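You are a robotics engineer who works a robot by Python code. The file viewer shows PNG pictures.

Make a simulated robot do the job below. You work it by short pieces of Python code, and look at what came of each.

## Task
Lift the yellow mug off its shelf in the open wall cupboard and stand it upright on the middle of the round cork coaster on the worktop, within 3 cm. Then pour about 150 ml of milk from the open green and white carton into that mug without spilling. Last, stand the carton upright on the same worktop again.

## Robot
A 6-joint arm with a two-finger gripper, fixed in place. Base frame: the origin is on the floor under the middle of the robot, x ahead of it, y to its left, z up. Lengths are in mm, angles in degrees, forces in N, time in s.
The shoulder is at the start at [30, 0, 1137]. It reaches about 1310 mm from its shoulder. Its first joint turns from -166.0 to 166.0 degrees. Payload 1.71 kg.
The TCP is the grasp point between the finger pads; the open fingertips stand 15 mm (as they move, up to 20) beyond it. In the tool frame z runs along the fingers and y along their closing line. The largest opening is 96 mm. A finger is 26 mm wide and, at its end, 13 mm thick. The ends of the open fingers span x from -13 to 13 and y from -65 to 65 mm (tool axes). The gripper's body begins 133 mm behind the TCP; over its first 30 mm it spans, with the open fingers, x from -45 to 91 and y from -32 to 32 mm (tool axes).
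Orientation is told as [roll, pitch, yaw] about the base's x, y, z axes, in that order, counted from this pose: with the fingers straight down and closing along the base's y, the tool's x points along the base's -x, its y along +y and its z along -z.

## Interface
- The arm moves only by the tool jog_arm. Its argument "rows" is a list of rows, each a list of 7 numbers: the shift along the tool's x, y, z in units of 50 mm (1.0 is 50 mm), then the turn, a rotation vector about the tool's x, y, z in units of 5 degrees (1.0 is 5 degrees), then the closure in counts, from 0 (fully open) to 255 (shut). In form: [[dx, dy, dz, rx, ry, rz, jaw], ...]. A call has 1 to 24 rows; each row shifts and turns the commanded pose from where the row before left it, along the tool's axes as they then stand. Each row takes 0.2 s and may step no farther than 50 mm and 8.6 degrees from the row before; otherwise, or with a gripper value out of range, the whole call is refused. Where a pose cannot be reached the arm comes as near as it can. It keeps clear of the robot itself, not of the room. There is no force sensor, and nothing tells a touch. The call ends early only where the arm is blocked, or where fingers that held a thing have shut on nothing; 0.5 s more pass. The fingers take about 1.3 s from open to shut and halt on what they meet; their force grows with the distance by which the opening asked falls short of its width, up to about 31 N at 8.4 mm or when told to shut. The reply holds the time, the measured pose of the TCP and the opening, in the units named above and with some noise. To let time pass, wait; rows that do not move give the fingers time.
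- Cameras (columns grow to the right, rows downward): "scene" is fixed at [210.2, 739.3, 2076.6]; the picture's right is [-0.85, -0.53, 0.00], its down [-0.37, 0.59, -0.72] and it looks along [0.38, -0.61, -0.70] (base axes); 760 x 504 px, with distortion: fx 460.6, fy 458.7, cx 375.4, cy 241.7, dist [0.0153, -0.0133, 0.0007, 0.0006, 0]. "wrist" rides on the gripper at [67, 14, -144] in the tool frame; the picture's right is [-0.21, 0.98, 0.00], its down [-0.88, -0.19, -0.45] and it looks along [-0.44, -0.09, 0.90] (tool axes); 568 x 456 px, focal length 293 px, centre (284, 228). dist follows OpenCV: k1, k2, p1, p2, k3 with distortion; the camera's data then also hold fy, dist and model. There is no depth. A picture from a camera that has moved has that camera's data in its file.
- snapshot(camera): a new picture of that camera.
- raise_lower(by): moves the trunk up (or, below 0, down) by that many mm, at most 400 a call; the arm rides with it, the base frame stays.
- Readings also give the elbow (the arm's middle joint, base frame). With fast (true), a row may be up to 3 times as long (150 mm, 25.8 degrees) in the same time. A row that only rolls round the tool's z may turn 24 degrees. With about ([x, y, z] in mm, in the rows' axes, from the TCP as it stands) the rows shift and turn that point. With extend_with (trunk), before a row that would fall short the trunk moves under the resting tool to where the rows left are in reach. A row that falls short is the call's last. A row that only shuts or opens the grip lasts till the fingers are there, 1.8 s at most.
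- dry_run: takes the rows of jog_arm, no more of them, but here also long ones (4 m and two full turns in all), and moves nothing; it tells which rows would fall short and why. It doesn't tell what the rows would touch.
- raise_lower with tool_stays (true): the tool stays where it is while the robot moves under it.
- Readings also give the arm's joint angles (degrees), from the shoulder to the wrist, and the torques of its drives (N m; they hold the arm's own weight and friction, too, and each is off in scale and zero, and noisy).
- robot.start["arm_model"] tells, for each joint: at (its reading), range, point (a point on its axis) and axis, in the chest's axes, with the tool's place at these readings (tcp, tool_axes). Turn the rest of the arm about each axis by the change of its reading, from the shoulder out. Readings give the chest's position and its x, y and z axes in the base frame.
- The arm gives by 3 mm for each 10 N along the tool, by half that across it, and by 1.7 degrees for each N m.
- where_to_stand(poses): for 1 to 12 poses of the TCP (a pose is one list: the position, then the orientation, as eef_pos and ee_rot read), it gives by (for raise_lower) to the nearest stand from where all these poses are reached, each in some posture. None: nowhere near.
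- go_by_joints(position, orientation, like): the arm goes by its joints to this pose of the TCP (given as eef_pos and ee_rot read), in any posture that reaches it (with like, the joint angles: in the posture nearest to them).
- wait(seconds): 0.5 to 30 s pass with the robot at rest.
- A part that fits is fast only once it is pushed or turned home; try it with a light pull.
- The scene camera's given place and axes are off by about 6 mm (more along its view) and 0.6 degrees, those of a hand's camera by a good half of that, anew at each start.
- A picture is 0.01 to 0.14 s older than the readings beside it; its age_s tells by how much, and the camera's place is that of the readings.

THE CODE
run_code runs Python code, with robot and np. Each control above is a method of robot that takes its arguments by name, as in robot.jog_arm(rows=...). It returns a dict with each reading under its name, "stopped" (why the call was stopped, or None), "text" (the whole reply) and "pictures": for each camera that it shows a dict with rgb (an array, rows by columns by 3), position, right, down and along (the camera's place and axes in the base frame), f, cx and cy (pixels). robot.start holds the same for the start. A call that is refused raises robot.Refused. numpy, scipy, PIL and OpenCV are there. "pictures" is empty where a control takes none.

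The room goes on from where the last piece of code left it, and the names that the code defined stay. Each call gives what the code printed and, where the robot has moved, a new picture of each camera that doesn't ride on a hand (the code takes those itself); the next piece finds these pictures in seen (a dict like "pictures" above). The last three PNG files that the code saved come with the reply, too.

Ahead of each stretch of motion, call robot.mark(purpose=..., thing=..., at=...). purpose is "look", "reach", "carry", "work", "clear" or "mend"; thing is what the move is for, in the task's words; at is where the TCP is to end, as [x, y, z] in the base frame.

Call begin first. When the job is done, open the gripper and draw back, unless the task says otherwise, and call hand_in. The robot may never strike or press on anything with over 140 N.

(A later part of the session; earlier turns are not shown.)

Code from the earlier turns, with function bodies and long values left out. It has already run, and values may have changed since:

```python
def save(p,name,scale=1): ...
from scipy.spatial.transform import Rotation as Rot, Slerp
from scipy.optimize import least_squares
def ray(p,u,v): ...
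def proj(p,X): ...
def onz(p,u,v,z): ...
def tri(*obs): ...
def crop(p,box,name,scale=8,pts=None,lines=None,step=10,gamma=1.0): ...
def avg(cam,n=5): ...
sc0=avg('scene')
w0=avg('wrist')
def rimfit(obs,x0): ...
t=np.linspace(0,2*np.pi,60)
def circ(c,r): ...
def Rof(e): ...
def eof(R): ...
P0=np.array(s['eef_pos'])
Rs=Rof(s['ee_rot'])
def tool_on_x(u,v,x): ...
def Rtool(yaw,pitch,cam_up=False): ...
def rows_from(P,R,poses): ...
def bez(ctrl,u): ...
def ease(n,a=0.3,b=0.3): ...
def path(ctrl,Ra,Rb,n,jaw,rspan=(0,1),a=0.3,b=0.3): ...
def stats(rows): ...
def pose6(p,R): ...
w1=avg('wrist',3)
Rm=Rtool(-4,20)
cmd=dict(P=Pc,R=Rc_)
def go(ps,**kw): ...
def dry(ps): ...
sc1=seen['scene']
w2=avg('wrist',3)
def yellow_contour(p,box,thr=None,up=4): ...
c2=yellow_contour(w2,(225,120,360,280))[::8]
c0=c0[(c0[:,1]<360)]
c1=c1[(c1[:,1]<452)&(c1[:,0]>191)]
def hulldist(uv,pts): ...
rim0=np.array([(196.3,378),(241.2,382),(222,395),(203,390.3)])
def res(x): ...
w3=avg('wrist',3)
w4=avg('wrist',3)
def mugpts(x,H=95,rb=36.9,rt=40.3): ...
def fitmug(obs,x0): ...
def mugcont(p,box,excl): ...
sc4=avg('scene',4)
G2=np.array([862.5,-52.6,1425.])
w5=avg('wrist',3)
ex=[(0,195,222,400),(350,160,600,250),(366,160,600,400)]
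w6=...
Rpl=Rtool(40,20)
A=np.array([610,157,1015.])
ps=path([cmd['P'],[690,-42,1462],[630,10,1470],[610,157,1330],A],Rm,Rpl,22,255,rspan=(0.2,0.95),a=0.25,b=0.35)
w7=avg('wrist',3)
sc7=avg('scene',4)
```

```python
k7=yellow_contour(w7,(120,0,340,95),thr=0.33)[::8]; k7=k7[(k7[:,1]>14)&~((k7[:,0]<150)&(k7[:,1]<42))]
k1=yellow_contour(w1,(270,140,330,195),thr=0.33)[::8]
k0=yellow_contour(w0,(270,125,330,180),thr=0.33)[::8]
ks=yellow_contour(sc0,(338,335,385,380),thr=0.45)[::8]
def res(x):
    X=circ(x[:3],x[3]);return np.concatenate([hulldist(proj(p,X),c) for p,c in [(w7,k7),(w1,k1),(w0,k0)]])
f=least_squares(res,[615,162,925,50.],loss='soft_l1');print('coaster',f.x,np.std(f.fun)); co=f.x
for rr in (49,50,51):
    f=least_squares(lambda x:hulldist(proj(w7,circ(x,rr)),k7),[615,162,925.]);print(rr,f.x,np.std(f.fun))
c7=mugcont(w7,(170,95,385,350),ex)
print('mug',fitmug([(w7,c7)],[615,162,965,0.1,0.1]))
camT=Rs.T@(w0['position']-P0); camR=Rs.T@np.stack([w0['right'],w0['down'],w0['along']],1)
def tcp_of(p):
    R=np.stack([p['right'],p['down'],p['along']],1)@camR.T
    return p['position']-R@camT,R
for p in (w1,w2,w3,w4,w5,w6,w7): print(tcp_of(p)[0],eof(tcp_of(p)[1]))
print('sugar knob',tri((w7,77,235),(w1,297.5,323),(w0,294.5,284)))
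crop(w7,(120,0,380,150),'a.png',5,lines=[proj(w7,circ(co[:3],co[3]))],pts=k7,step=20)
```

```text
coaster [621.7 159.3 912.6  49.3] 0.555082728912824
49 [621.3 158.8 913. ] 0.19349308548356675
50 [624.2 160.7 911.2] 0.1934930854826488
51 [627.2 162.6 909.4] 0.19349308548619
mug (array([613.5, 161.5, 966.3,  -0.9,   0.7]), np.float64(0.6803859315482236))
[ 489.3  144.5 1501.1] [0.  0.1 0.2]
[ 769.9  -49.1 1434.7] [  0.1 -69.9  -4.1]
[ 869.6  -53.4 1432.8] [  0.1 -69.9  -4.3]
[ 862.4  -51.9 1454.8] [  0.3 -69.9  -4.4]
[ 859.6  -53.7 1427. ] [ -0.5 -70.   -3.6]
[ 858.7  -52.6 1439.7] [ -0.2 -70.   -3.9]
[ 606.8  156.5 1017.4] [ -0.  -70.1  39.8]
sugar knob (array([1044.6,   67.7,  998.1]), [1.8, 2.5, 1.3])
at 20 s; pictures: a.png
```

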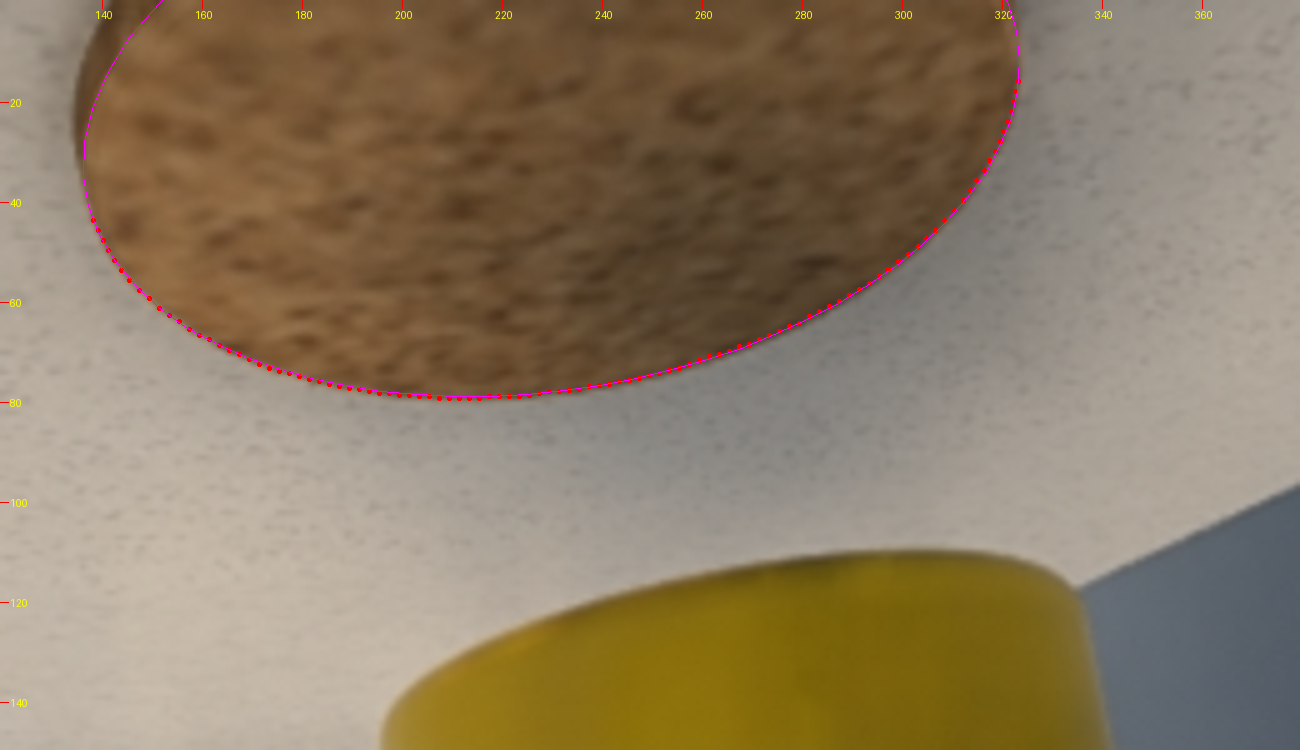

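```python
B=np.array([619,156,959.5])
robot.mark(purpose="carry",thing="yellow mug",at=list(B))
ps=path([cmd['P'],[619,156,995],B],Rpl,Rpl,7,255,a=0.25,b=0.6)
r=go(ps)
w8=avg('wrist',3); sc8=avg('scene',4); save(w8,'w8.png',2)
c8=mugcont(w8,(170,95,385,350),ex+[(0,0,600,165)])
print('mug',fitmug([(w8,c8)],[620,162,915,0.1,0.1]),tcp_of(w8)[0])
crop(sc8,(300,280,460,400),'c.png',7)
```

```text
time: 21.9
eef_pos: [615.9, 156.3, 963.4]
ee_rot: [0.5, -70.4, 39.1]
width: 78.2
joint angles: [-0.7, 6.4, 0.0, 149.8, 61.2, 42.5, -68.4]
joint torques: [-0.27, -14.05, 0.44, -7.43, -1.57, 1.38, -0.43]
elbow: [87.4, 3.1, 1454.1]
joints allow a turn about the tool's z of: [240.0, -100.0]
trunk travel left (down, up): [-124.0, 266.0]
chest position: [14.7, 0.6, 956.5]
chest axes: [[0.9999, 0.0, -0.0149], [0.0, 1.0, 0.0002], [0.0149, -0.0002, 0.9999]]
stopped None err [-3.1  0.3  3.9] [ 0.4 -0.2 -0.4] []
mug (array([623.3, 161. , 912.8,  -1. ,   1.3]), np.float64(0.46697807880646636)) [615.9 155.1 963.2]
at 22 s; pictures: scene, w8.png, c.png
```

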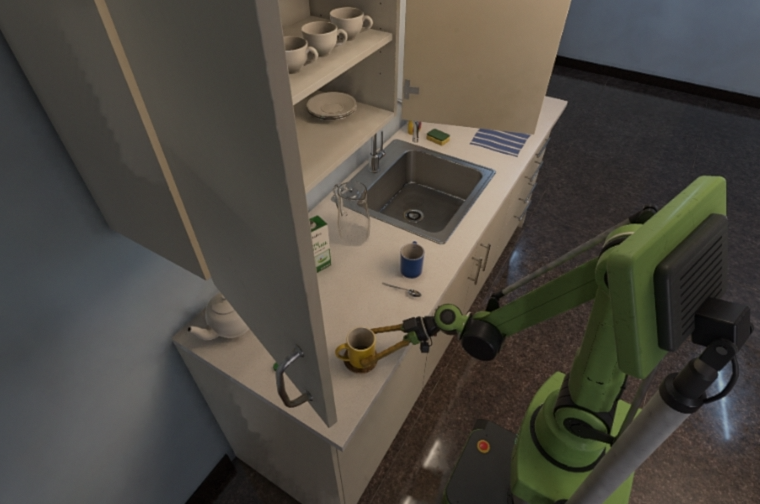

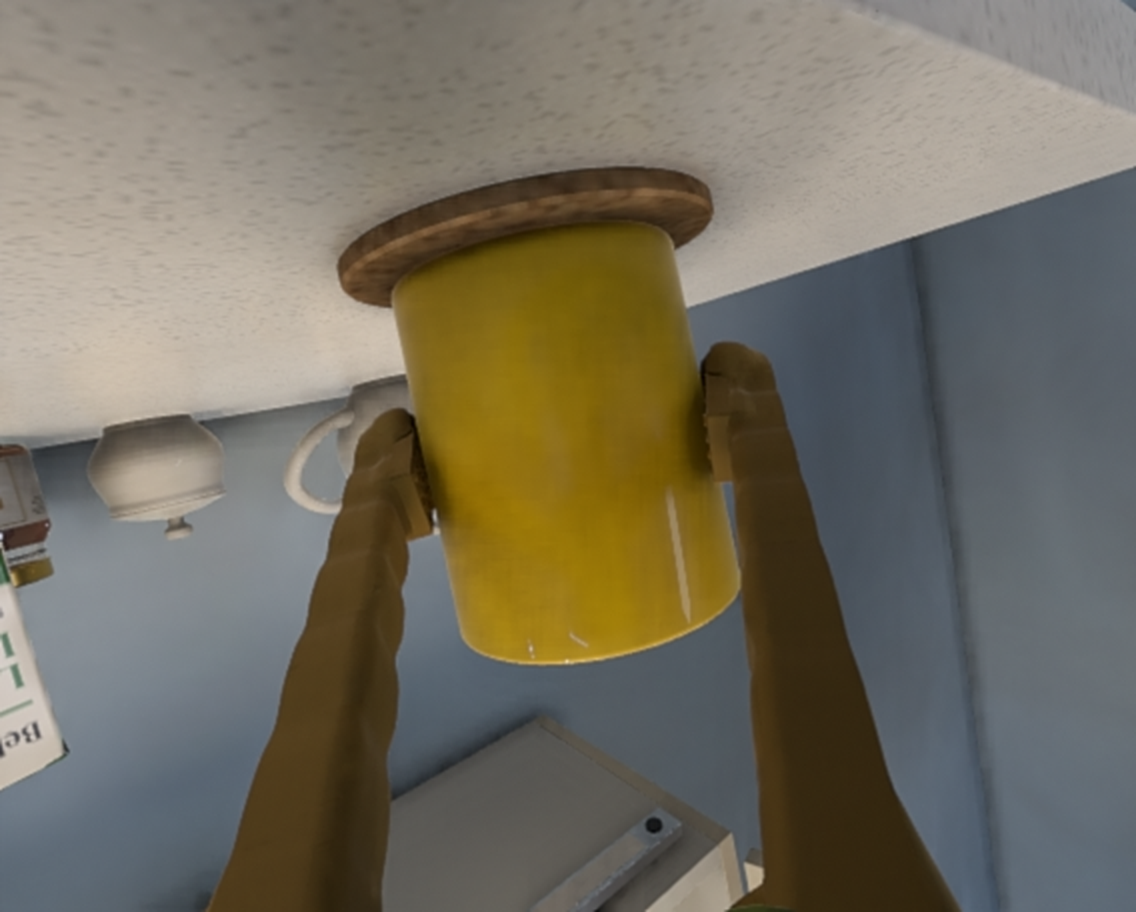

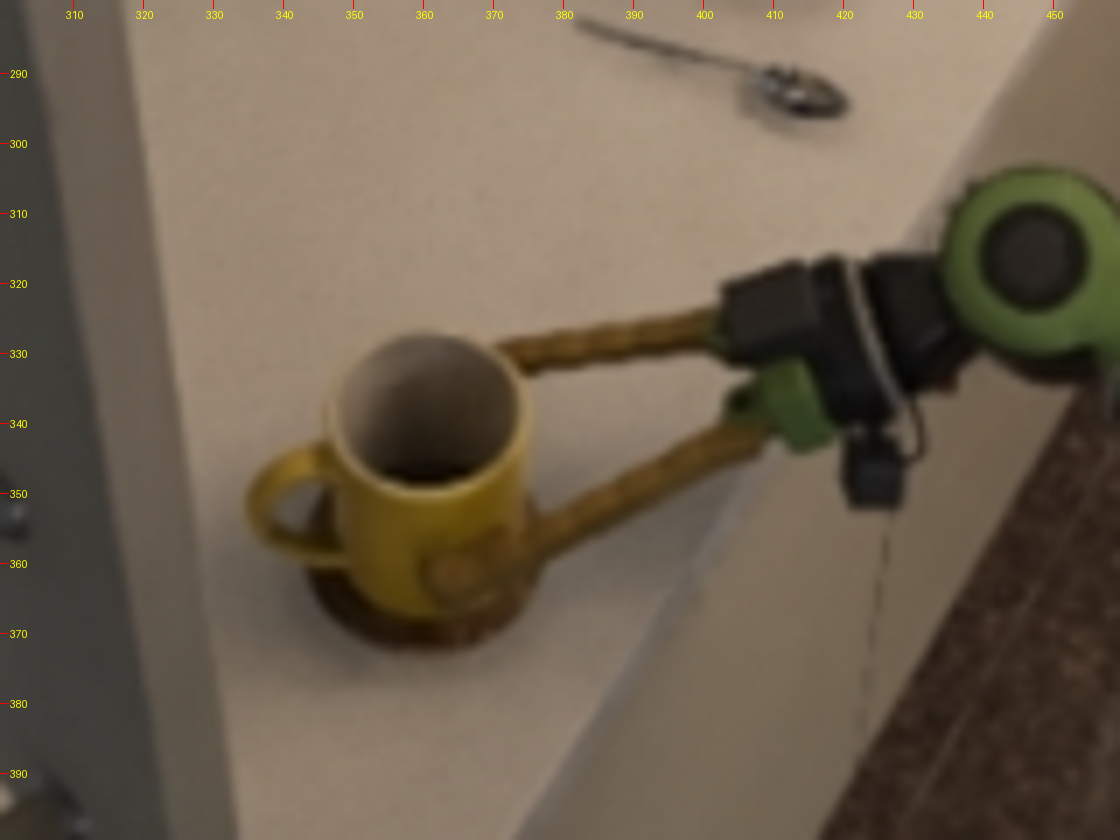

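```python
crop(w1,(210,265,285,350),'a.png',12,step=5)
crop(w8,(0,200,70,410),'b.png',5)
crop(sc0,(300,205,345,280),'c.png',14,step=5)
```

```text
at 22 s; pictures: a.png, b.png, c.png
```

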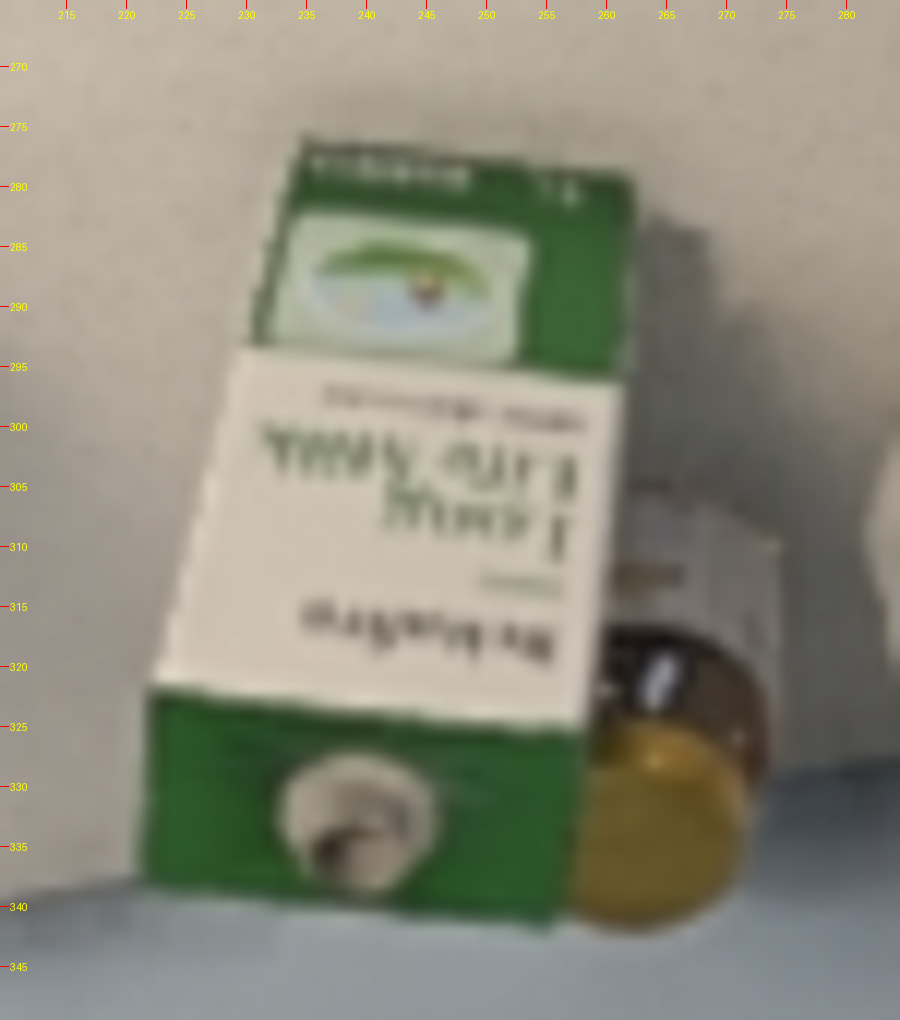

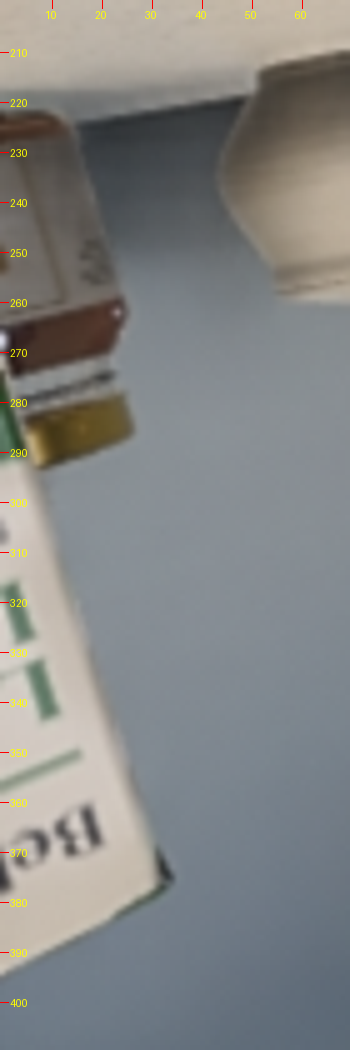

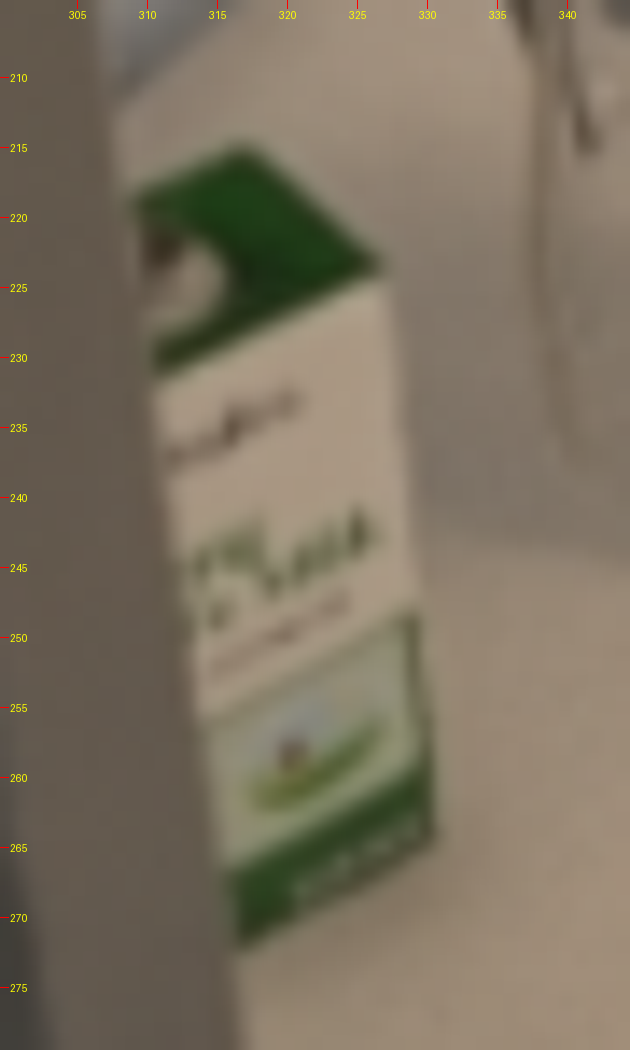

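```python
def adj(p,e):
    q=dict(p);M=np.stack([p['right'],p['down'],p['along']],1)
    M2=M@Rot.from_rotvec(np.radians(e[3:6])).as_matrix()
    q['position']=np.array(p['position'])+M@np.array(e[:3]);q['right'],q['down'],q['along']=M2.T
    return q
def cbox(c,a,b,h):  # c=(x,y,z0,yaw,W,D,H); a along long axis, b along normal (away from robot), h 0..1
    y=np.radians(c[3]);u=np.array([np.cos(y),np.sin(y),0]);n=np.array([np.sin(y),-np.cos(y),0])
    return np.array(c[:3])+u*a*c[4]/2+n*b*c[5]/2+[0,0,h*c[6]]
cobs=[('w0',(-1,-1,1),(232.8,277.6)),('w0',(1,-1,1),(262.7,281)),('w0',(1,1,1),(261,295.5)),('w0',(-1,1,1),(231.7,292.8)),('w0',(-1,-1,0),(241.5,246.2)),('w0',(1,-1,0),(265.4,248.7)),
('w1',(-1,-1,1),(221.7,321.6)),('w1',(1,-1,1),(258.3,325.6)),('w1',(1,1,1),(256.5,342)),('w1',(-1,1,1),(220.8,338.3)),('w1',(-1,-1,0),(234.5,276)),('w1',(1,-1,0),(262.5,279)),
('w8',(1,-1,1),(33,376)),('sc0',(-1,-1,1),(327,223.7)),('sc0',(-1,1,1),(317,214.4)),('sc0',(-1,-1,0),(330.8,264.7))]
W=dict(w0=w0,w1=w1,w2=w2,w7=w7,w8=w8)
def res(x):
    es,ew,c,k,m=x[:6],x[6:12],x[12:19],x[19:23],x[23:29]; pts=x[29:41].reshape(4,3); pe=x[41:].reshape(5,6)
    C={n:adj(p,ew+pe[i]) for i,(n,p) in enumerate(W.items())};C['sc0']=adj(sc0,es)
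    o=[es/[5,5,9,.5,.5,.5],ew/[2.5,2.5,3,.3,.3,.3],(pe/[.7,.7,.7,.07,.07,.07]).ravel()]
    for n,abh,uv in cobs: o.append((proj(C[n],cbox(c,*abh))[0]-uv)/0.5)
    X=circ(k[:3],k[3])
    for n,cc in [('w7',k7),('w1',k1),('w0',k0),('sc0',ks)]: o.append(hulldist(proj(C[n],X if n!='sc0' else np.vstack([X,X-[0,0,5]])),cc)/0.5*np.sqrt(6/len(cc)))
    X=np.vstack([circ([m[0],m[1],m[2]],m[4]),circ([m[0],m[1],m[3]],m[5])])
    for n,cc in [('w2',c2),('w1',c1),('w0',np.vstack([c0,rim0,rim0,rim0]))]: o.append(hulldist(proj(C[n],X),cc)/0.7*np.sqrt(6/len(cc)))
    o.append((proj(C['sc0'],[m[0],m[1],m[3]])[0]-(317.6,129.8))/0.5)
    o.append((proj(C['sc0'],[623,160.5,k[2]+m[3]-m[2]])[0]-(360.4,338.3))/1.0)
    for X,ob in zip(pts,[[('sc0',342,447),('w0',372.5,101),('w1',394.2,105.8)],[('sc0',381.5,282.5),('w0',220,197),('w1',207.8,220.3)],[('sc0',413.2,215.3),('w0',117.7,242),('w1',92.3,266.3)],[('w7',77,235.5),('w1',297.5,323),('w0',294.5,284),('w8',89.3,267.5)]]):
        for n,u,v in ob: o.append((proj(C[n],X)[0]-(u,v))/0.8)
    o.append([(k[2]-c[2]-6)/1,(pts[0,2]-c[2])/1,(pts[1,2]-c[2]-2)/2,(k[2]-(m[2]-463))/1.5])
    return np.concatenate([np.ravel(a) for a in o])
x0=np.r_[np.zeros(12),[948,-64,906,70,90,58,195],[622,160,912,50],[873.6,-53.2,1374.7,1469.7,36.9,40.3],[520,396,906,708,-110,908,860,-630,750,1044,68,998],np.zeros(30)]
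f=least_squares(res,x0,loss='soft_l1');x=f.x
np.set_printoptions(precision=2,suppress=True)
es,ew,cart=x[:6],x[6:12],x[12:19]
print(es,ew,'\ncarton',cart,'\ncoaster',x[19:23],'\nmug',x[23:29],x[29:41].reshape(4,3),np.std(f.fun))
S0=adj(sc0,es);W0=adj(w0,ew+x[41:47]);W1=adj(w1,ew+x[47:53])
print('jug base',onz(S0,353.5,234.5,cart[2]))
print('blue',tri((S0,411.6,251.2),(W0,176.5,197),(W1,151,223)))
jb=onz(S0,353.5,234.5,cart[2])
for z in (1060,1080,1100,1120): print(z,onz(S0,351.3,190,z),onz(S0,337.5,191,z),onz(S0,365,190,z),onz(W0,197.3,296,z),onz(W0,189,306.3,z),onz(W0,190,285.5,z))
```

```text
[-3.59  1.62 -9.11 -0.11  0.02  0.25] [ 0.81  0.64  4.05 -0.24  0.09 -0.07] 
carton [952.97 -63.26 908.77  70.55  89.71  56.88 190.13] 
coaster [624.62 162.2  914.83  48.93] 
mug [ 874.09  -52.49 1377.43 1471.38   36.41   39.76] [[ 525.95  398.85  908.94]
 [ 716.97 -113.63  910.86]
 [ 872.74 -642.98  746.79]
 [1046.6    69.71 1002.03]] 0.20531467487190538
jug base [ 928.46 -262.34  908.77]
blue (array([ 659.8, -211.3, 1006.3]), [2.7, 0.9, 2.8])
1060 [ 971.05 -322.3  1060.  ] [1010.   -291.79 1060.  ] [ 929.09 -347.85 1060.  ] [ 983.72 -244.67 1060.  ] [1019.49 -286.3  1060.  ] [ 938.3  -253.42 1060.  ]
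1080 [ 956.14 -301.36 1080.  ] [ 994.33 -271.45 1080.  ] [ 915.   -326.41 1080.  ] [ 969.03 -234.03 1080.  ] [1003.86 -274.57 1080.  ] [ 924.81 -242.55 1080.  ]
1100 [ 941.23 -280.42 1100.  ] [ 978.66 -251.1  1100.  ] [ 900.91 -304.96 1100.  ] [ 954.35 -223.39 1100.  ] [ 988.24 -262.83 1100.  ] [ 911.32 -231.68 1100.  ]
1120 [ 926.32 -259.47 1120.  ] [ 962.98 -230.75 1120.  ] [ 886.82 -283.52 1120.  ] [ 939.66 -212.75 1120.  ] [ 972.61 -251.1  1120.  ] [ 897.83 -220.81 1120.  ]
at 22 s; pictures: none, as the robot has not moved
```

```python
def wristframe(P,R):
    Wc=P-252*R[:,2]; er=np.r_[Wc[:2]-[30,1],0];er/=np.linalg.norm(er);et=np.cross([0,0,1],er)
    return Wc,np.stack([er,et,[0,0,1]],1)
def grid_lines(S,P,R):
    Wc,F=wristframe(P,R);L=[]
    L.append(proj(S,[P,Wc,Wc-100*F[:,0],Wc-100*F[:,0]+[0,0,100]]))
    for z in (-133,-163,-200): L.append(proj(S,[P+R@[-60,0,z],P+R@[60,0,z]]))
    return L
for S,w,box,nm in [(sc1,w1,(380,10,560,250),'a.png'),(sc4,w4,(300,85,500,200),'b.png'),(sc8,w8,(340,275,540,380),'c.png')]:
    P,R=tcp_of(w); crop(S,box,nm,5 if nm=='a.png' else 6,lines=grid_lines(adj(S,es),P,R),gamma=0.55)
```

```text
at 22 s; pictures: a.png, b.png, c.png
```

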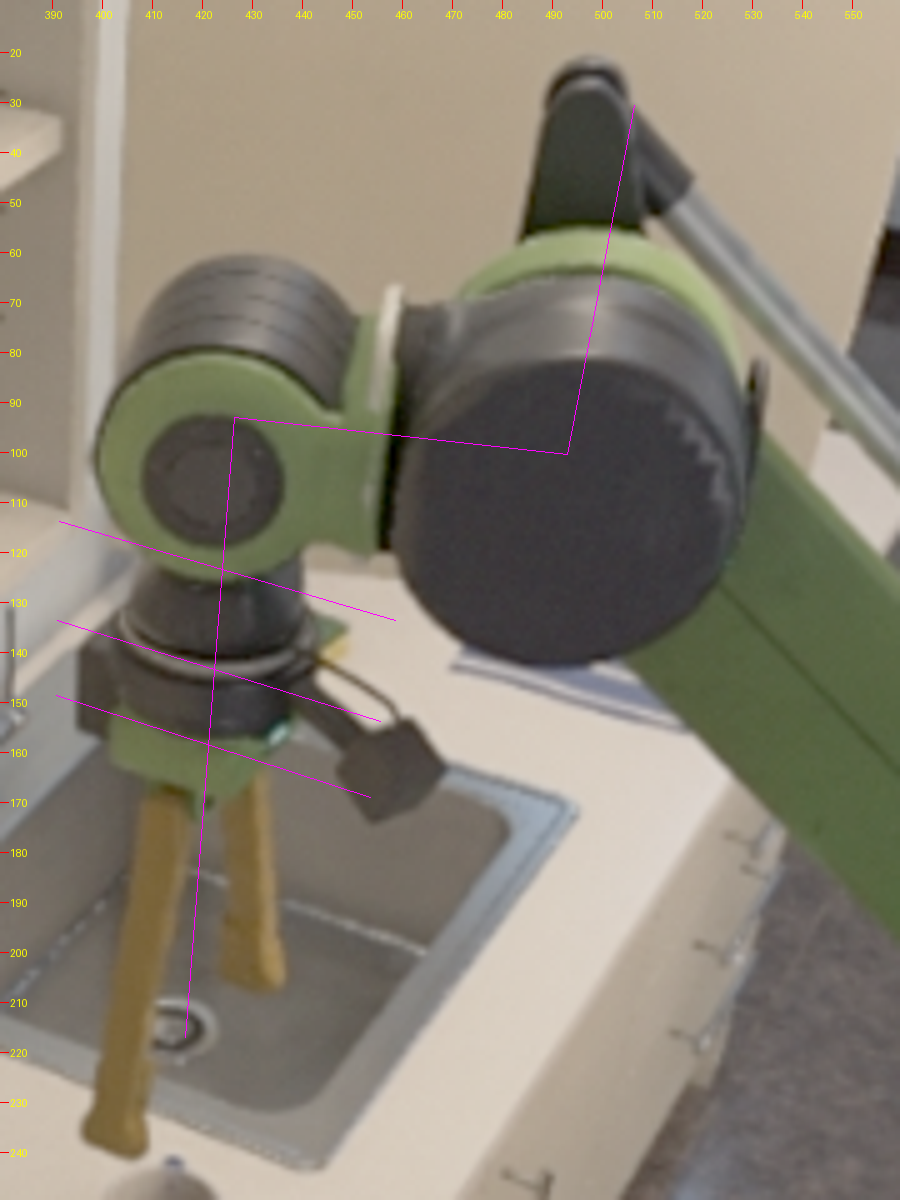

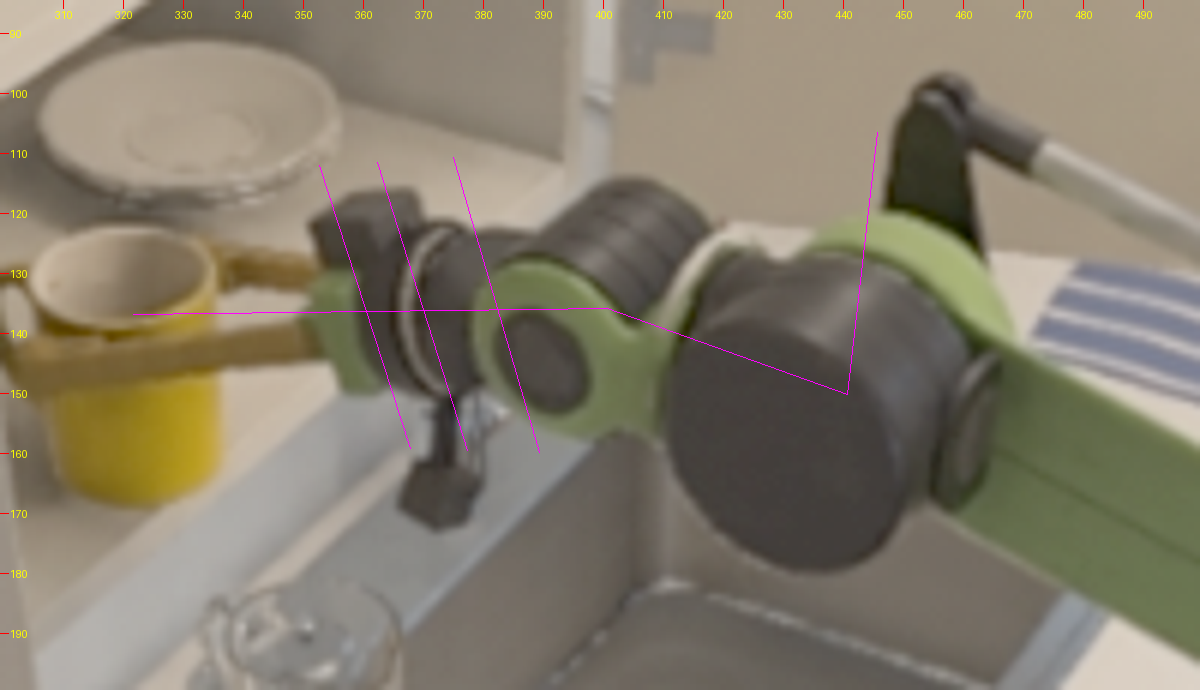

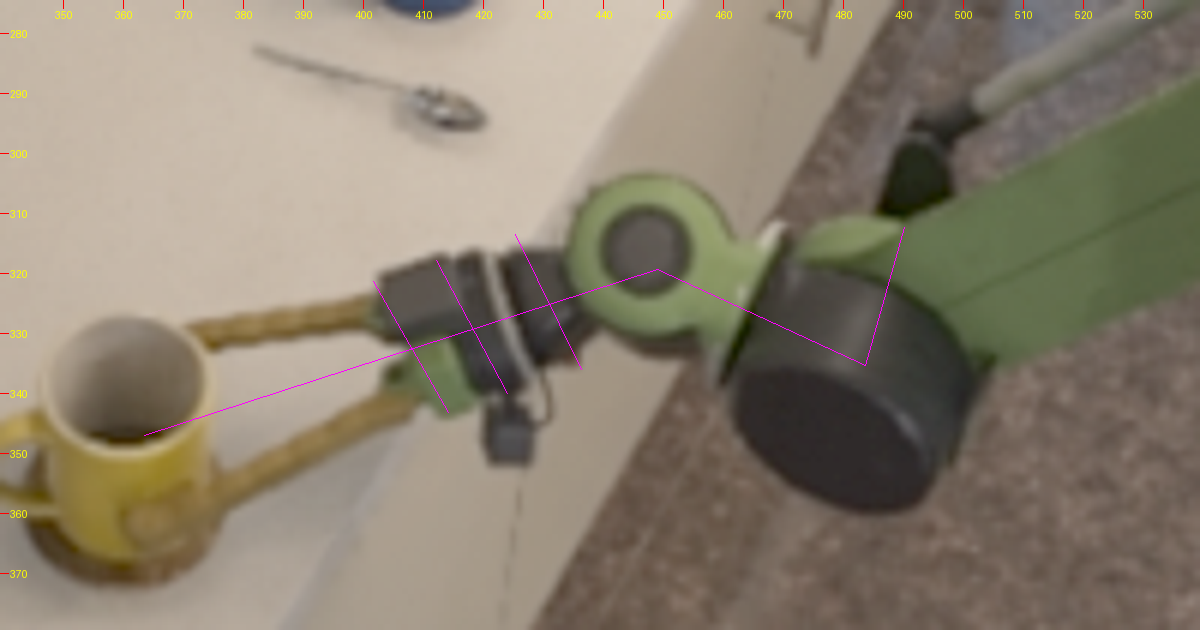

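```python
np.set_printoptions(precision=1,suppress=True)
CC=np.array([952.,-63.3,907.]);cyaw=70.5;CH=190.
uC=np.array([np.cos(np.radians(cyaw)),np.sin(np.radians(cyaw)),0]);nC=np.array([uC[1],-uC[0],0]);Z=np.array([0,0,1.])
MUG=np.array([623.3,161.,913.])
def boxpts(lo,hi,n=4):
    g=np.meshgrid(*[np.linspace(a,b,n) for a,b in zip(lo,hi)]);return np.stack([a.ravel() for a in g],1)
def robot_pts(P,R,wd=96):
    fp=[]
    for z in np.linspace(-133,16,24):
        yi=np.interp(z,[-133,-50,-17,-16,16],[16,39.8,49,44.3,52])-(96-wd)/2*(150+z)/150
        yo=np.interp(z,[-133,-16,16],[32,62,65])-(96-wd)/2*(150+z)/150
        hw=13 if z>-20 else 10
        fp+=[[x,sg*y,z] for x in(-hw,0,hw) for y in(yi,yo) for sg in(1,-1)]
    parts=dict(fing=np.array(fp),body=boxpts([-46,-33,-215],[35,33,-133],6),cam=boxpts([50,-4,-178],[93,34,-135]))
    out={k:v@R.T+P for k,v in parts.items()}
    Wc,F=wristframe(P,R)
    sp=np.random.RandomState(0).randn(150,3);sp/=np.linalg.norm(sp,axis=1)[:,None]
    out['j6']=Wc+50*sp
    out['disc']=Wc+np.array([[-100+52*np.cos(a),y,52*np.sin(a)] for a in t[::3] for y in(-65,-15,35)])@F.T
    out['lever']=Wc+boxpts([-118,-75,0],[-82,-40,112])@F.T
    return out
def d_box(X,c,Rb,h):
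    q=np.abs((X-c)@Rb)-h;return np.linalg.norm(np.maximum(q,0),axis=1)+np.minimum(q.max(1),0)
def d_cyl(X,c,r,z0,z1):
    q=np.stack([np.hypot(X[:,0]-c[0],X[:,1]-c[1])-r,np.abs(X[:,2]-(z0+z1)/2)-(z1-z0)/2],1);return np.linalg.norm(np.maximum(q,0),axis=1)+np.minimum(q.max(1),0)
I3=np.eye(3)
hd=np.array([np.cos(np.radians(50)),np.sin(np.radians(50)),0])
OBS=dict(cup=lambda X:d_box(X,[985,0,1700],I3,[152,400,350]),top=lambda X:d_box(X,[830,-600,700],I3,[310,1000,207]),
 jug=lambda X:np.minimum(np.minimum(d_cyl(X,[928,-261],48,907,1120),d_cyl(X,[928,-261],57,907,1050)),d_cyl(X,[880,-253],14,1090,1122)),
 blue=lambda X:d_cyl(X,[660,-211],42,907,1007),jar=lambda X:d_cyl(X,[1068,-40],35,907,1005),sugar=lambda X:d_cyl(X,[1046,69],48,907,1002),
 mug=lambda X:d_cyl(X,MUG,41,907,1008),handle=lambda X:d_box(X,MUG+hd*55+[0,0,50],np.stack([hd,np.cross(Z,hd),Z],1),[22,8,35]),
 carton=lambda X:d_box(X,CC+Z*CH/2,np.stack([uC,nC,Z],1),[45,28.5,CH/2]))
def clear(ps,wd=96,skip=(),extra=None,lim=60):
    best={}
    for i,(p,R,j) in enumerate(ps):
        pts=robot_pts(np.array(p),R,wd)
        if extra is not None: pts['held']=extra@R.T+p
        for k,X in pts.items():
            for o,fn in OBS.items():
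                if o in skip: continue
                d=fn(X).min()
                if d<best.get((k,o),(lim,0))[0]: best[(k,o)]=(round(float(d),1),i)
    print(best)
def Rypr(y,p,ro): return Rtool(y,p)@Rot.from_rotvec([0,0,np.radians(ro)]).as_matrix()
def cpos(a,n,z): return np.r_[(CC+a*uC+n*nC)[:2],z]
def path2(ctrl,o0,o1,n,jaw,a=.3,b=.3,fr=None):
    pp=path(ctrl,I3,I3,n,jaw,a=a,b=b); fr=ease(n,a,b) if fr is None else fr
    return [(pp[i][0],Rypr(*(np.array(o0)+(np.array(o1)-o0)*fr[i])),jaw) for i in range(n)]
e40=np.array([np.cos(np.radians(40)),np.sin(np.radians(40)),0])
Q1=B-e40*72+[0,0,85]
fr=np.r_[np.zeros(3),ease(6,.4,.2)]
ps1=[(B,Rpl,0)]+path2([B,B-e40*55+[0,0,18],Q1],[40,20,0],[44,25,28],9,0,fr=fr,a=.35,b=.25)
Q2=cpos(-78,-100,1097)
ps2=path2([Q1,Q1+[20,-60,55],cpos(-78,-220,1100),Q2],[44,25,28],[cyaw,45,180],21,0,fr=ease(21,.12,.2),a=.2,b=.35)
clear(ps1);clear(ps2)
Gc=cpos(-6,0,1097-30)
ps3=path2([Q2,cpos(-82,-20,1097),cpos(-92,12,1097),cpos(-85,0,1097),cpos(-40,0,1085),Gc],[cyaw,45,180],[cyaw,50,180],40,0)
clear(ps3)
dry(ps1);print(stats(rows_from(ps1[-1][0],ps1[-1][1],ps2)))
dry(ps1[3::3]+ps2[2::3]+ps3[4::5])
```

```text
{('fing', 'top'): (34.8, 0), ('fing', 'mug'): (5.1, 0), ('fing', 'handle'): (41.5, 0), ('cam', 'top'): (22.9, 0)}
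{('fing', 'mug'): (47.3, 0), ('fing', 'carton'): (14.1, 20), ('j6', 'cup'): (46.5, 20)}
{('fing', 'carton'): (11.7, 39), ('j6', 'cup'): (18.8, 19), ('body', 'jug'): (25.7, 33), ('fing', 'jug'): (21.0, 19), ('cam', 'cup'): (59.5, 17), ('disc', 'cup'): (32.1, 23), ('lever', 'cup'): (26.5, 39), ('fing', 'jar'): (58.1, 39)}
(10, 16.6, 5.8) every row is in reach
(21, 21.4, 7.7)
(18, 64.1, 23.0) every row is in reach
at 22 s; pictures: scene
```

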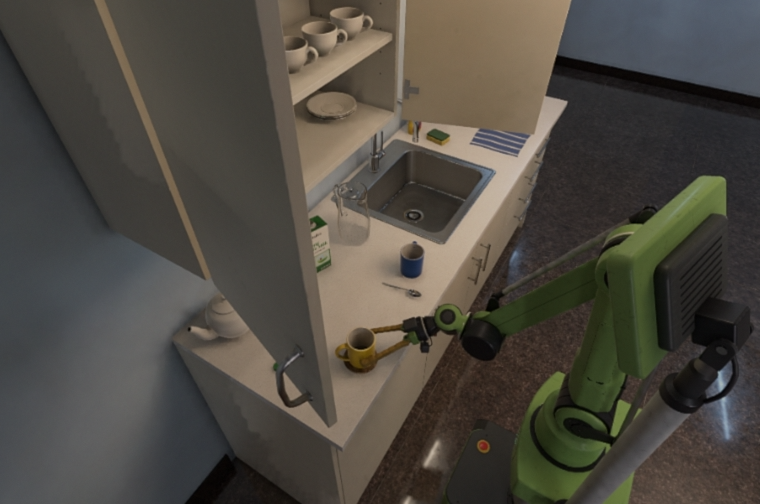

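```python
robot.mark(purpose="clear",thing="yellow mug",at=list(Q1))
r=go(ps1)
w9=avg('wrist',3); sc9=avg('scene',6); save(w9,'w9.png',2)
crop(sc9,(325,310,400,385),'c.png',12,gamma=0.7)
def Rcart(yaw,th,spin=0):
    # carton axes (u,-n,up): yaw of long axis, tilt th of the top toward the left of u, spin about its own axis
    return (Rot.from_euler('z',yaw,degrees=True)*Rot.from_euler('x',-th,degrees=True)*Rot.from_euler('z',spin,degrees=True)).as_matrix()
Rct=Rcart(cyaw,0).T@Rypr(cyaw,50,180)
def wristq(P,R):
    Wc,F=wristframe(P,R);z=F.T@R[:,2];j6=np.degrees(np.arccos(z[0]));j5=np.degrees(np.arctan2(z[1],-z[2]))
    ax=F@np.array([0,np.cos(np.radians(j5)),np.sin(np.radians(j5))])
    j7=np.degrees(np.arctan2(np.cross(ax,R[:,1])@R[:,2],ax@R[:,1]))
    return np.array([j5,j6,j7]),Wc
print(wristq(*tcp_of(w9)))
for yaw in (70,100,115,130):
  for th in (0,30,60,90):
    Rk=Rcart(yaw,th,15*th/90);lip=MUG+[0,0,140]
    P=lip+Rk@np.array([-6,-11,-44]);print(yaw,th,*wristq(P,Rk@Rct))
```

```text
time: 24.7
eef_pos: [562.4, 110.2, 1045.9]
ee_rot: [45.4, -53.1, -7.8]
width: 96.3
joint angles: [8.0, -12.5, 0.0, 128.4, 60.1, 55.6, -44.5]
joint torques: [-0.03, -6.36, 0.26, -16.65, 1.28, -0.67, -0.36]
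elbow: [-75.2, 12.7, 1443.9]
joints allow a turn about the tool's z of: [210.0, -120.0]
trunk travel left (down, up): [-124.0, 266.0]
chest position: [15.1, 0.7, 956.1]
chest axes: [[0.9999, 0.0, -0.0155], [0.0, 1.0, 0.0], [0.0155, 0.0, 0.9999]]
stopped None err [-1.4  0.5  1.4] [ 0.1  0.  -0.1] []
(array([ 59.3,  56. , -43.6]), array([ 397.8,  -50.4, 1151.6]))
70 0 [ 38.3  77.4 105.4] [ 576.2   -0.6 1202. ]
70 30 [33.8 56.3 86. ] [ 517.2   22.6 1194.9]
70 60 [32.6 34.7 65.7] [ 464.9   44.6 1162.2]
70 90 [46.7 14.  30.9] [ 428.7   62.2 1107.1]
100 0 [39.5 96.6 82.1] [ 663.3   -2.5 1202. ]
100 30 [45.1 78.3 57.8] [ 600.6  -11.9 1194.9]
100 60 [57.3 62.6 30. ] [ 544.3  -19.  1162.2]
100 90 [77.9 52.4 -4.1] [ 504.2  -21.9 1107.1]
115 0 [ 37.5 105.1  71.2] [ 704.3   13.4 1202. ]
115 30 [46.2 89.  47.4] [ 646.2  -11.9 1194.9]
115 60 [60.5 76.6 21.1] [ 593.6  -33.3 1162.2]
115 90 [79.8 69.5 -8. ] [ 555.6  -46.5 1107.1]
130 0 [ 33.9 112.7  60.1] [ 739.7   39.4 1202. ]
130 30 [45.6 99.  37.7] [ 690.1   -0.1 1194.9]
130 60 [61.3 89.5 13.8] [ 644.9  -34.4 1162.2]
130 90 [ 80.4  84.8 -10.7] [ 611.6  -56.9 1107.1]
at 25 s; pictures: scene, w9.png, c.png
```

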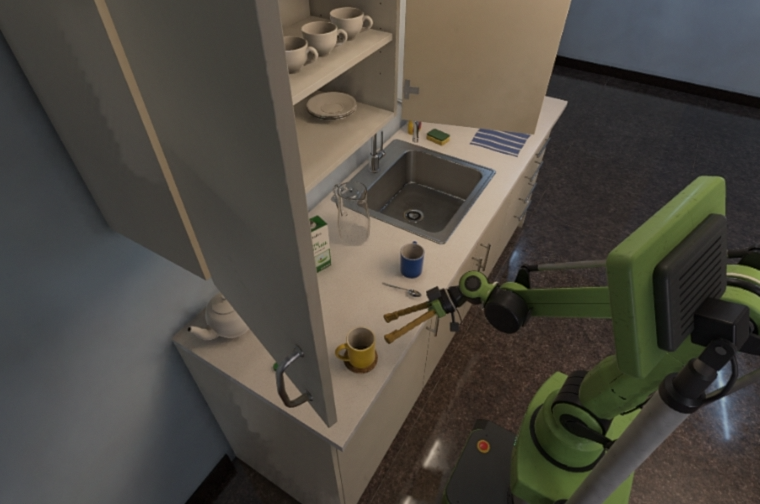

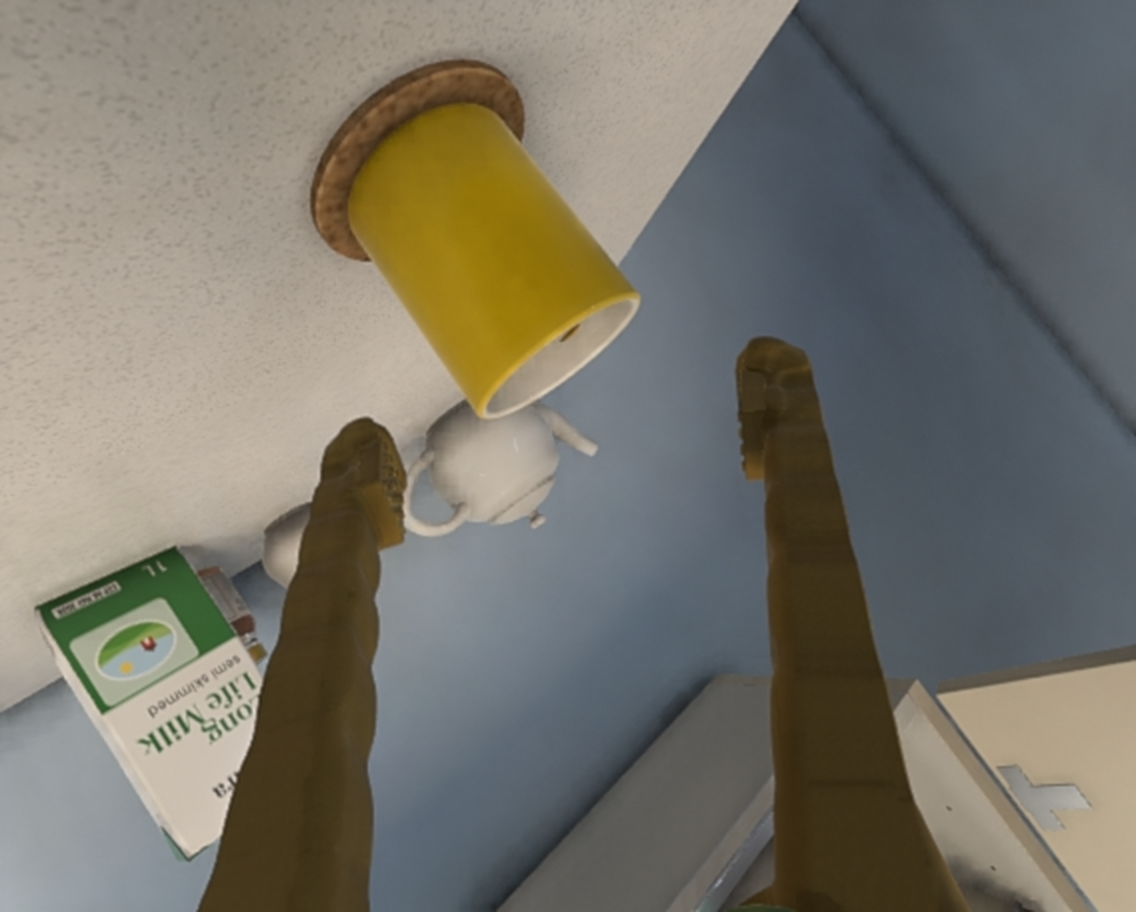

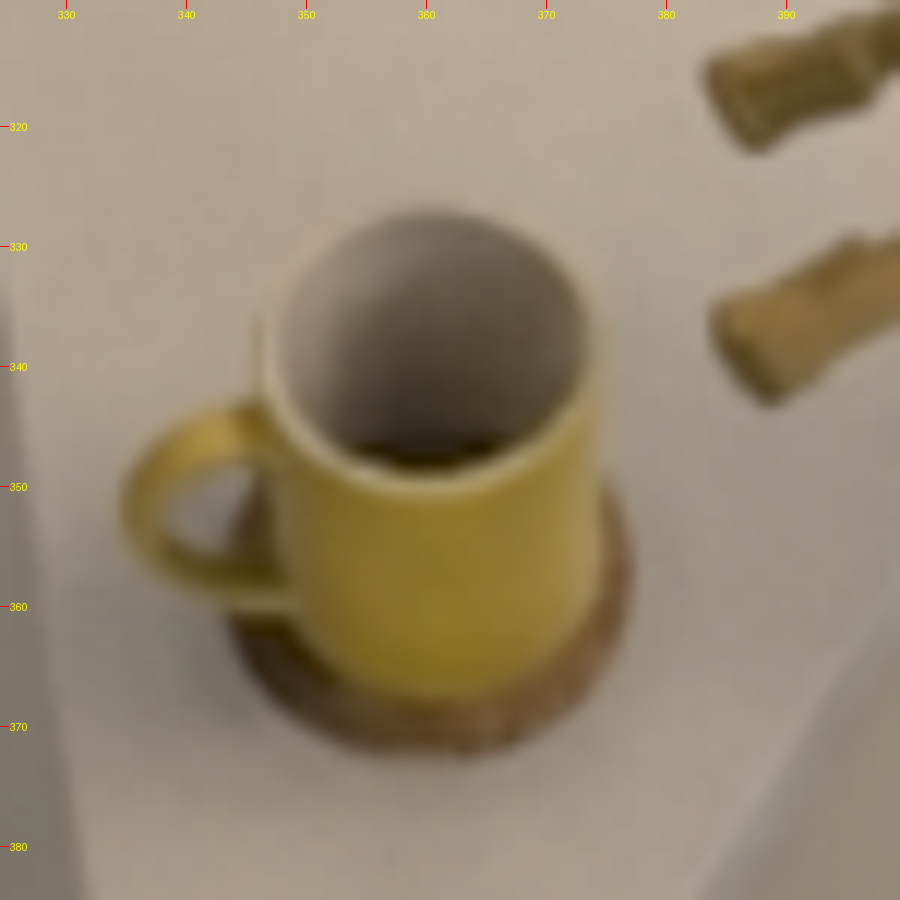

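```python
S9=adj(sc9,es)
print('carton check',proj(adj(w9,ew),[cbox(cart,-1,-1,0),cbox(cart,1,-1,0),cbox(cart,-1,-1,1)]))
robot.mark(purpose="reach",thing="green and white milk carton",at=list(Gc))
r=go(ps2)
w10=avg('wrist',3); sc10=avg('scene',4); save(w10,'w10.png',2)
crop(sc10,(290,110,490,290),'c.png',5,gamma=0.7)
```

```text
carton check [[ 13.2 303.1]
 [ 87.5 270.6]
 [ 92.6 428.8]]
time: 29.4
eef_pos: [828.6, -104.5, 1099.5]
ee_rot: [0.0, 45.1, -109.4]
width: 96.3
joint angles: [20.8, 26.5, 0.0, 104.4, 45.4, 90.5, 88.5]
joint torques: [0.18, -32.59, 0.32, -18.53, 1.22, -0.33, -0.44]
elbow: [236.4, -76.3, 1403.0]
joints allow a turn about the tool's z of: [80.0, -260.0]
trunk travel left (down, up): [-124.0, 266.0]
chest position: [15.2, 0.7, 956.2]
chest axes: [[0.9999, 0.0, -0.0156], [0.0, 1.0, 0.0], [0.0156, 0.0, 0.9999]]
stopped None err [-3.1 -1.1  2.5] [ 0.1 -0.   0.1] []
at 29 s; pictures: scene, w10.png, c.png
```

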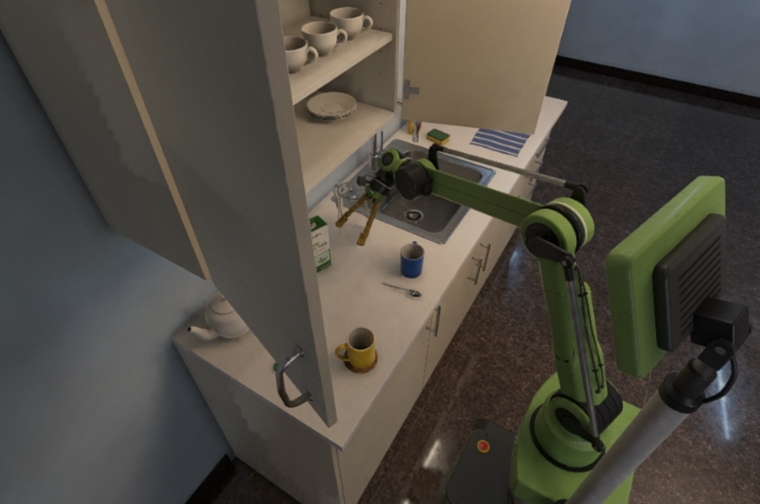

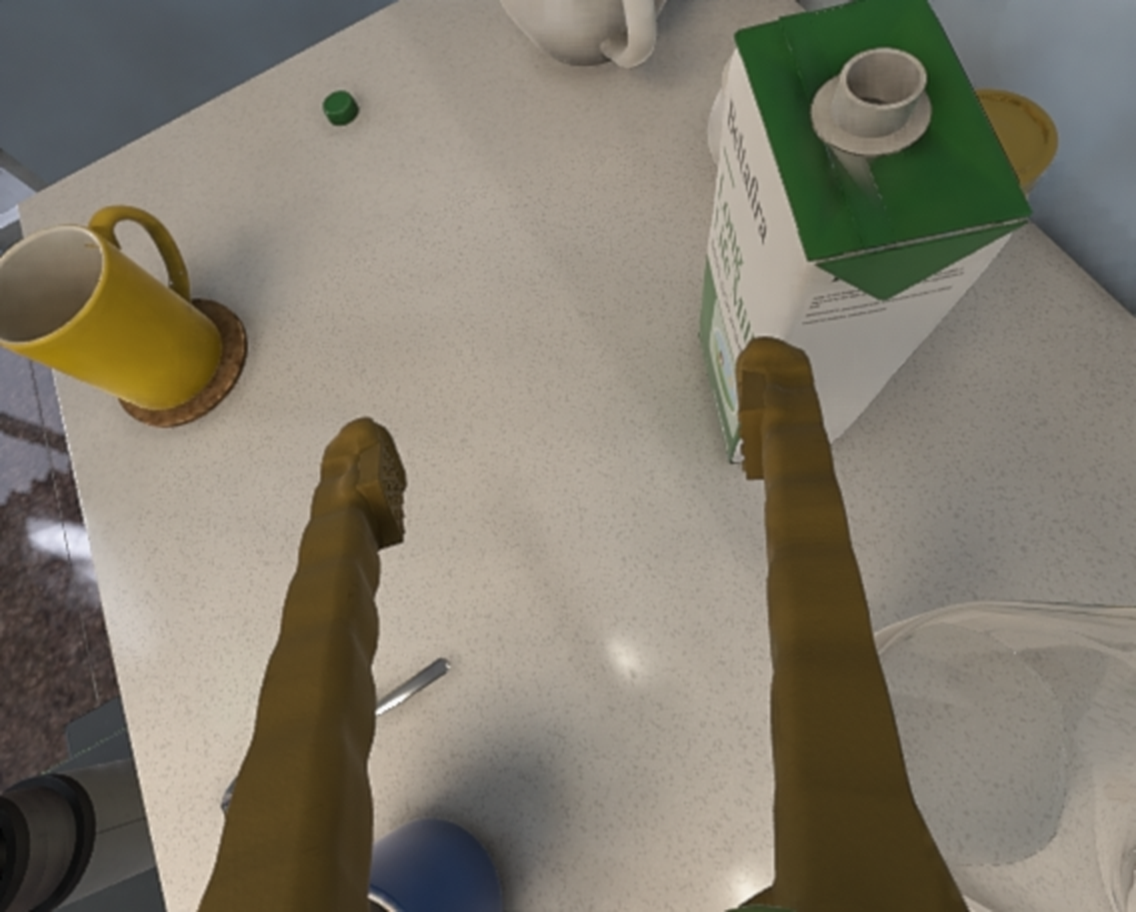

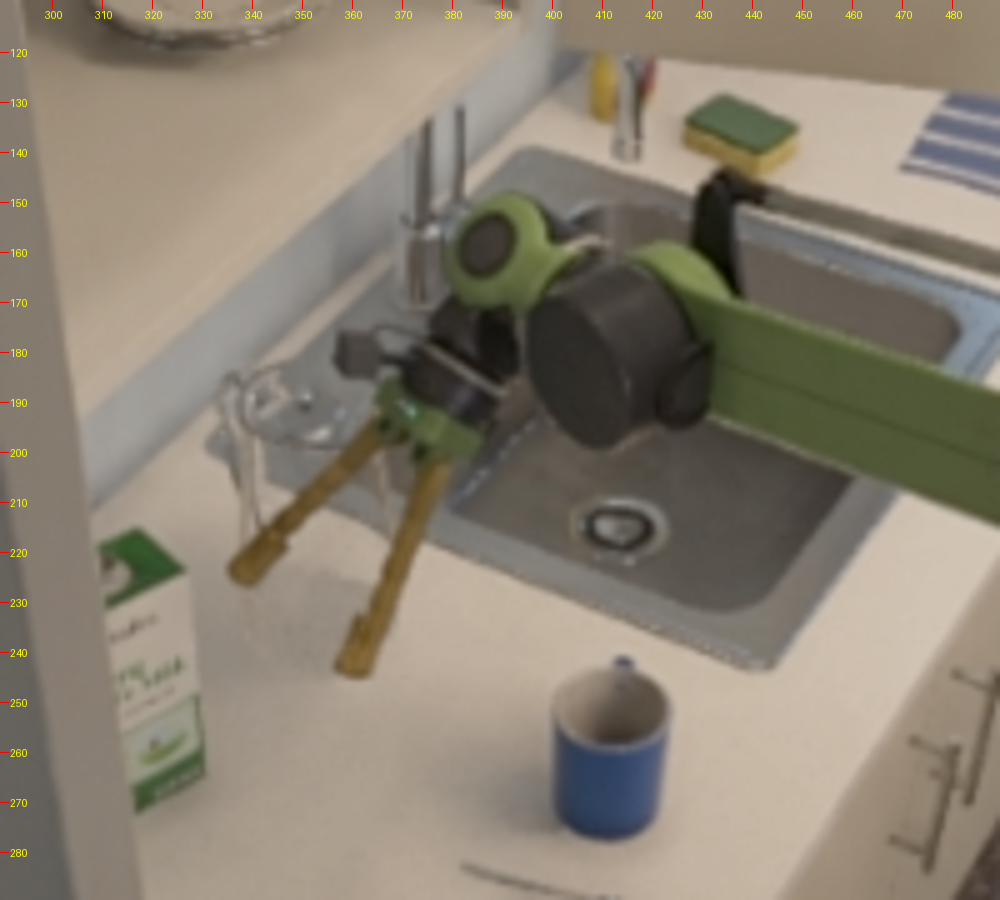

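```python
def clines(p,c):
    L=[]
    for h in (0,1): L.append(proj(p,[cbox(c,a,b,h) for a,b in [(-1,-1),(1,-1),(1,1),(-1,1),(-1,-1)]]))
    for a,b in [(-1,-1),(1,-1),(1,1),(-1,1)]: L.append(proj(p,[cbox(c,a,b,0),cbox(c,a,b,1)]))
    return L
W10=adj(w10,ew)
crop(w10,(355,0,530,150),'a.png',7,lines=clines(W10,cart))
crop(w10,(330,130,568,456),'b.png',3.5,lines=clines(W10,cart)+[proj(W10,circ([928,-261,z],r_)) for z,r_ in [(908,50),(980,56),(1118,46)]],step=20)
crop(w9,(0,255,150,445),'c.png',5,lines=clines(adj(w9,ew),cart))
```

```text
at 29 s; pictures: a.png, b.png, c.png
```

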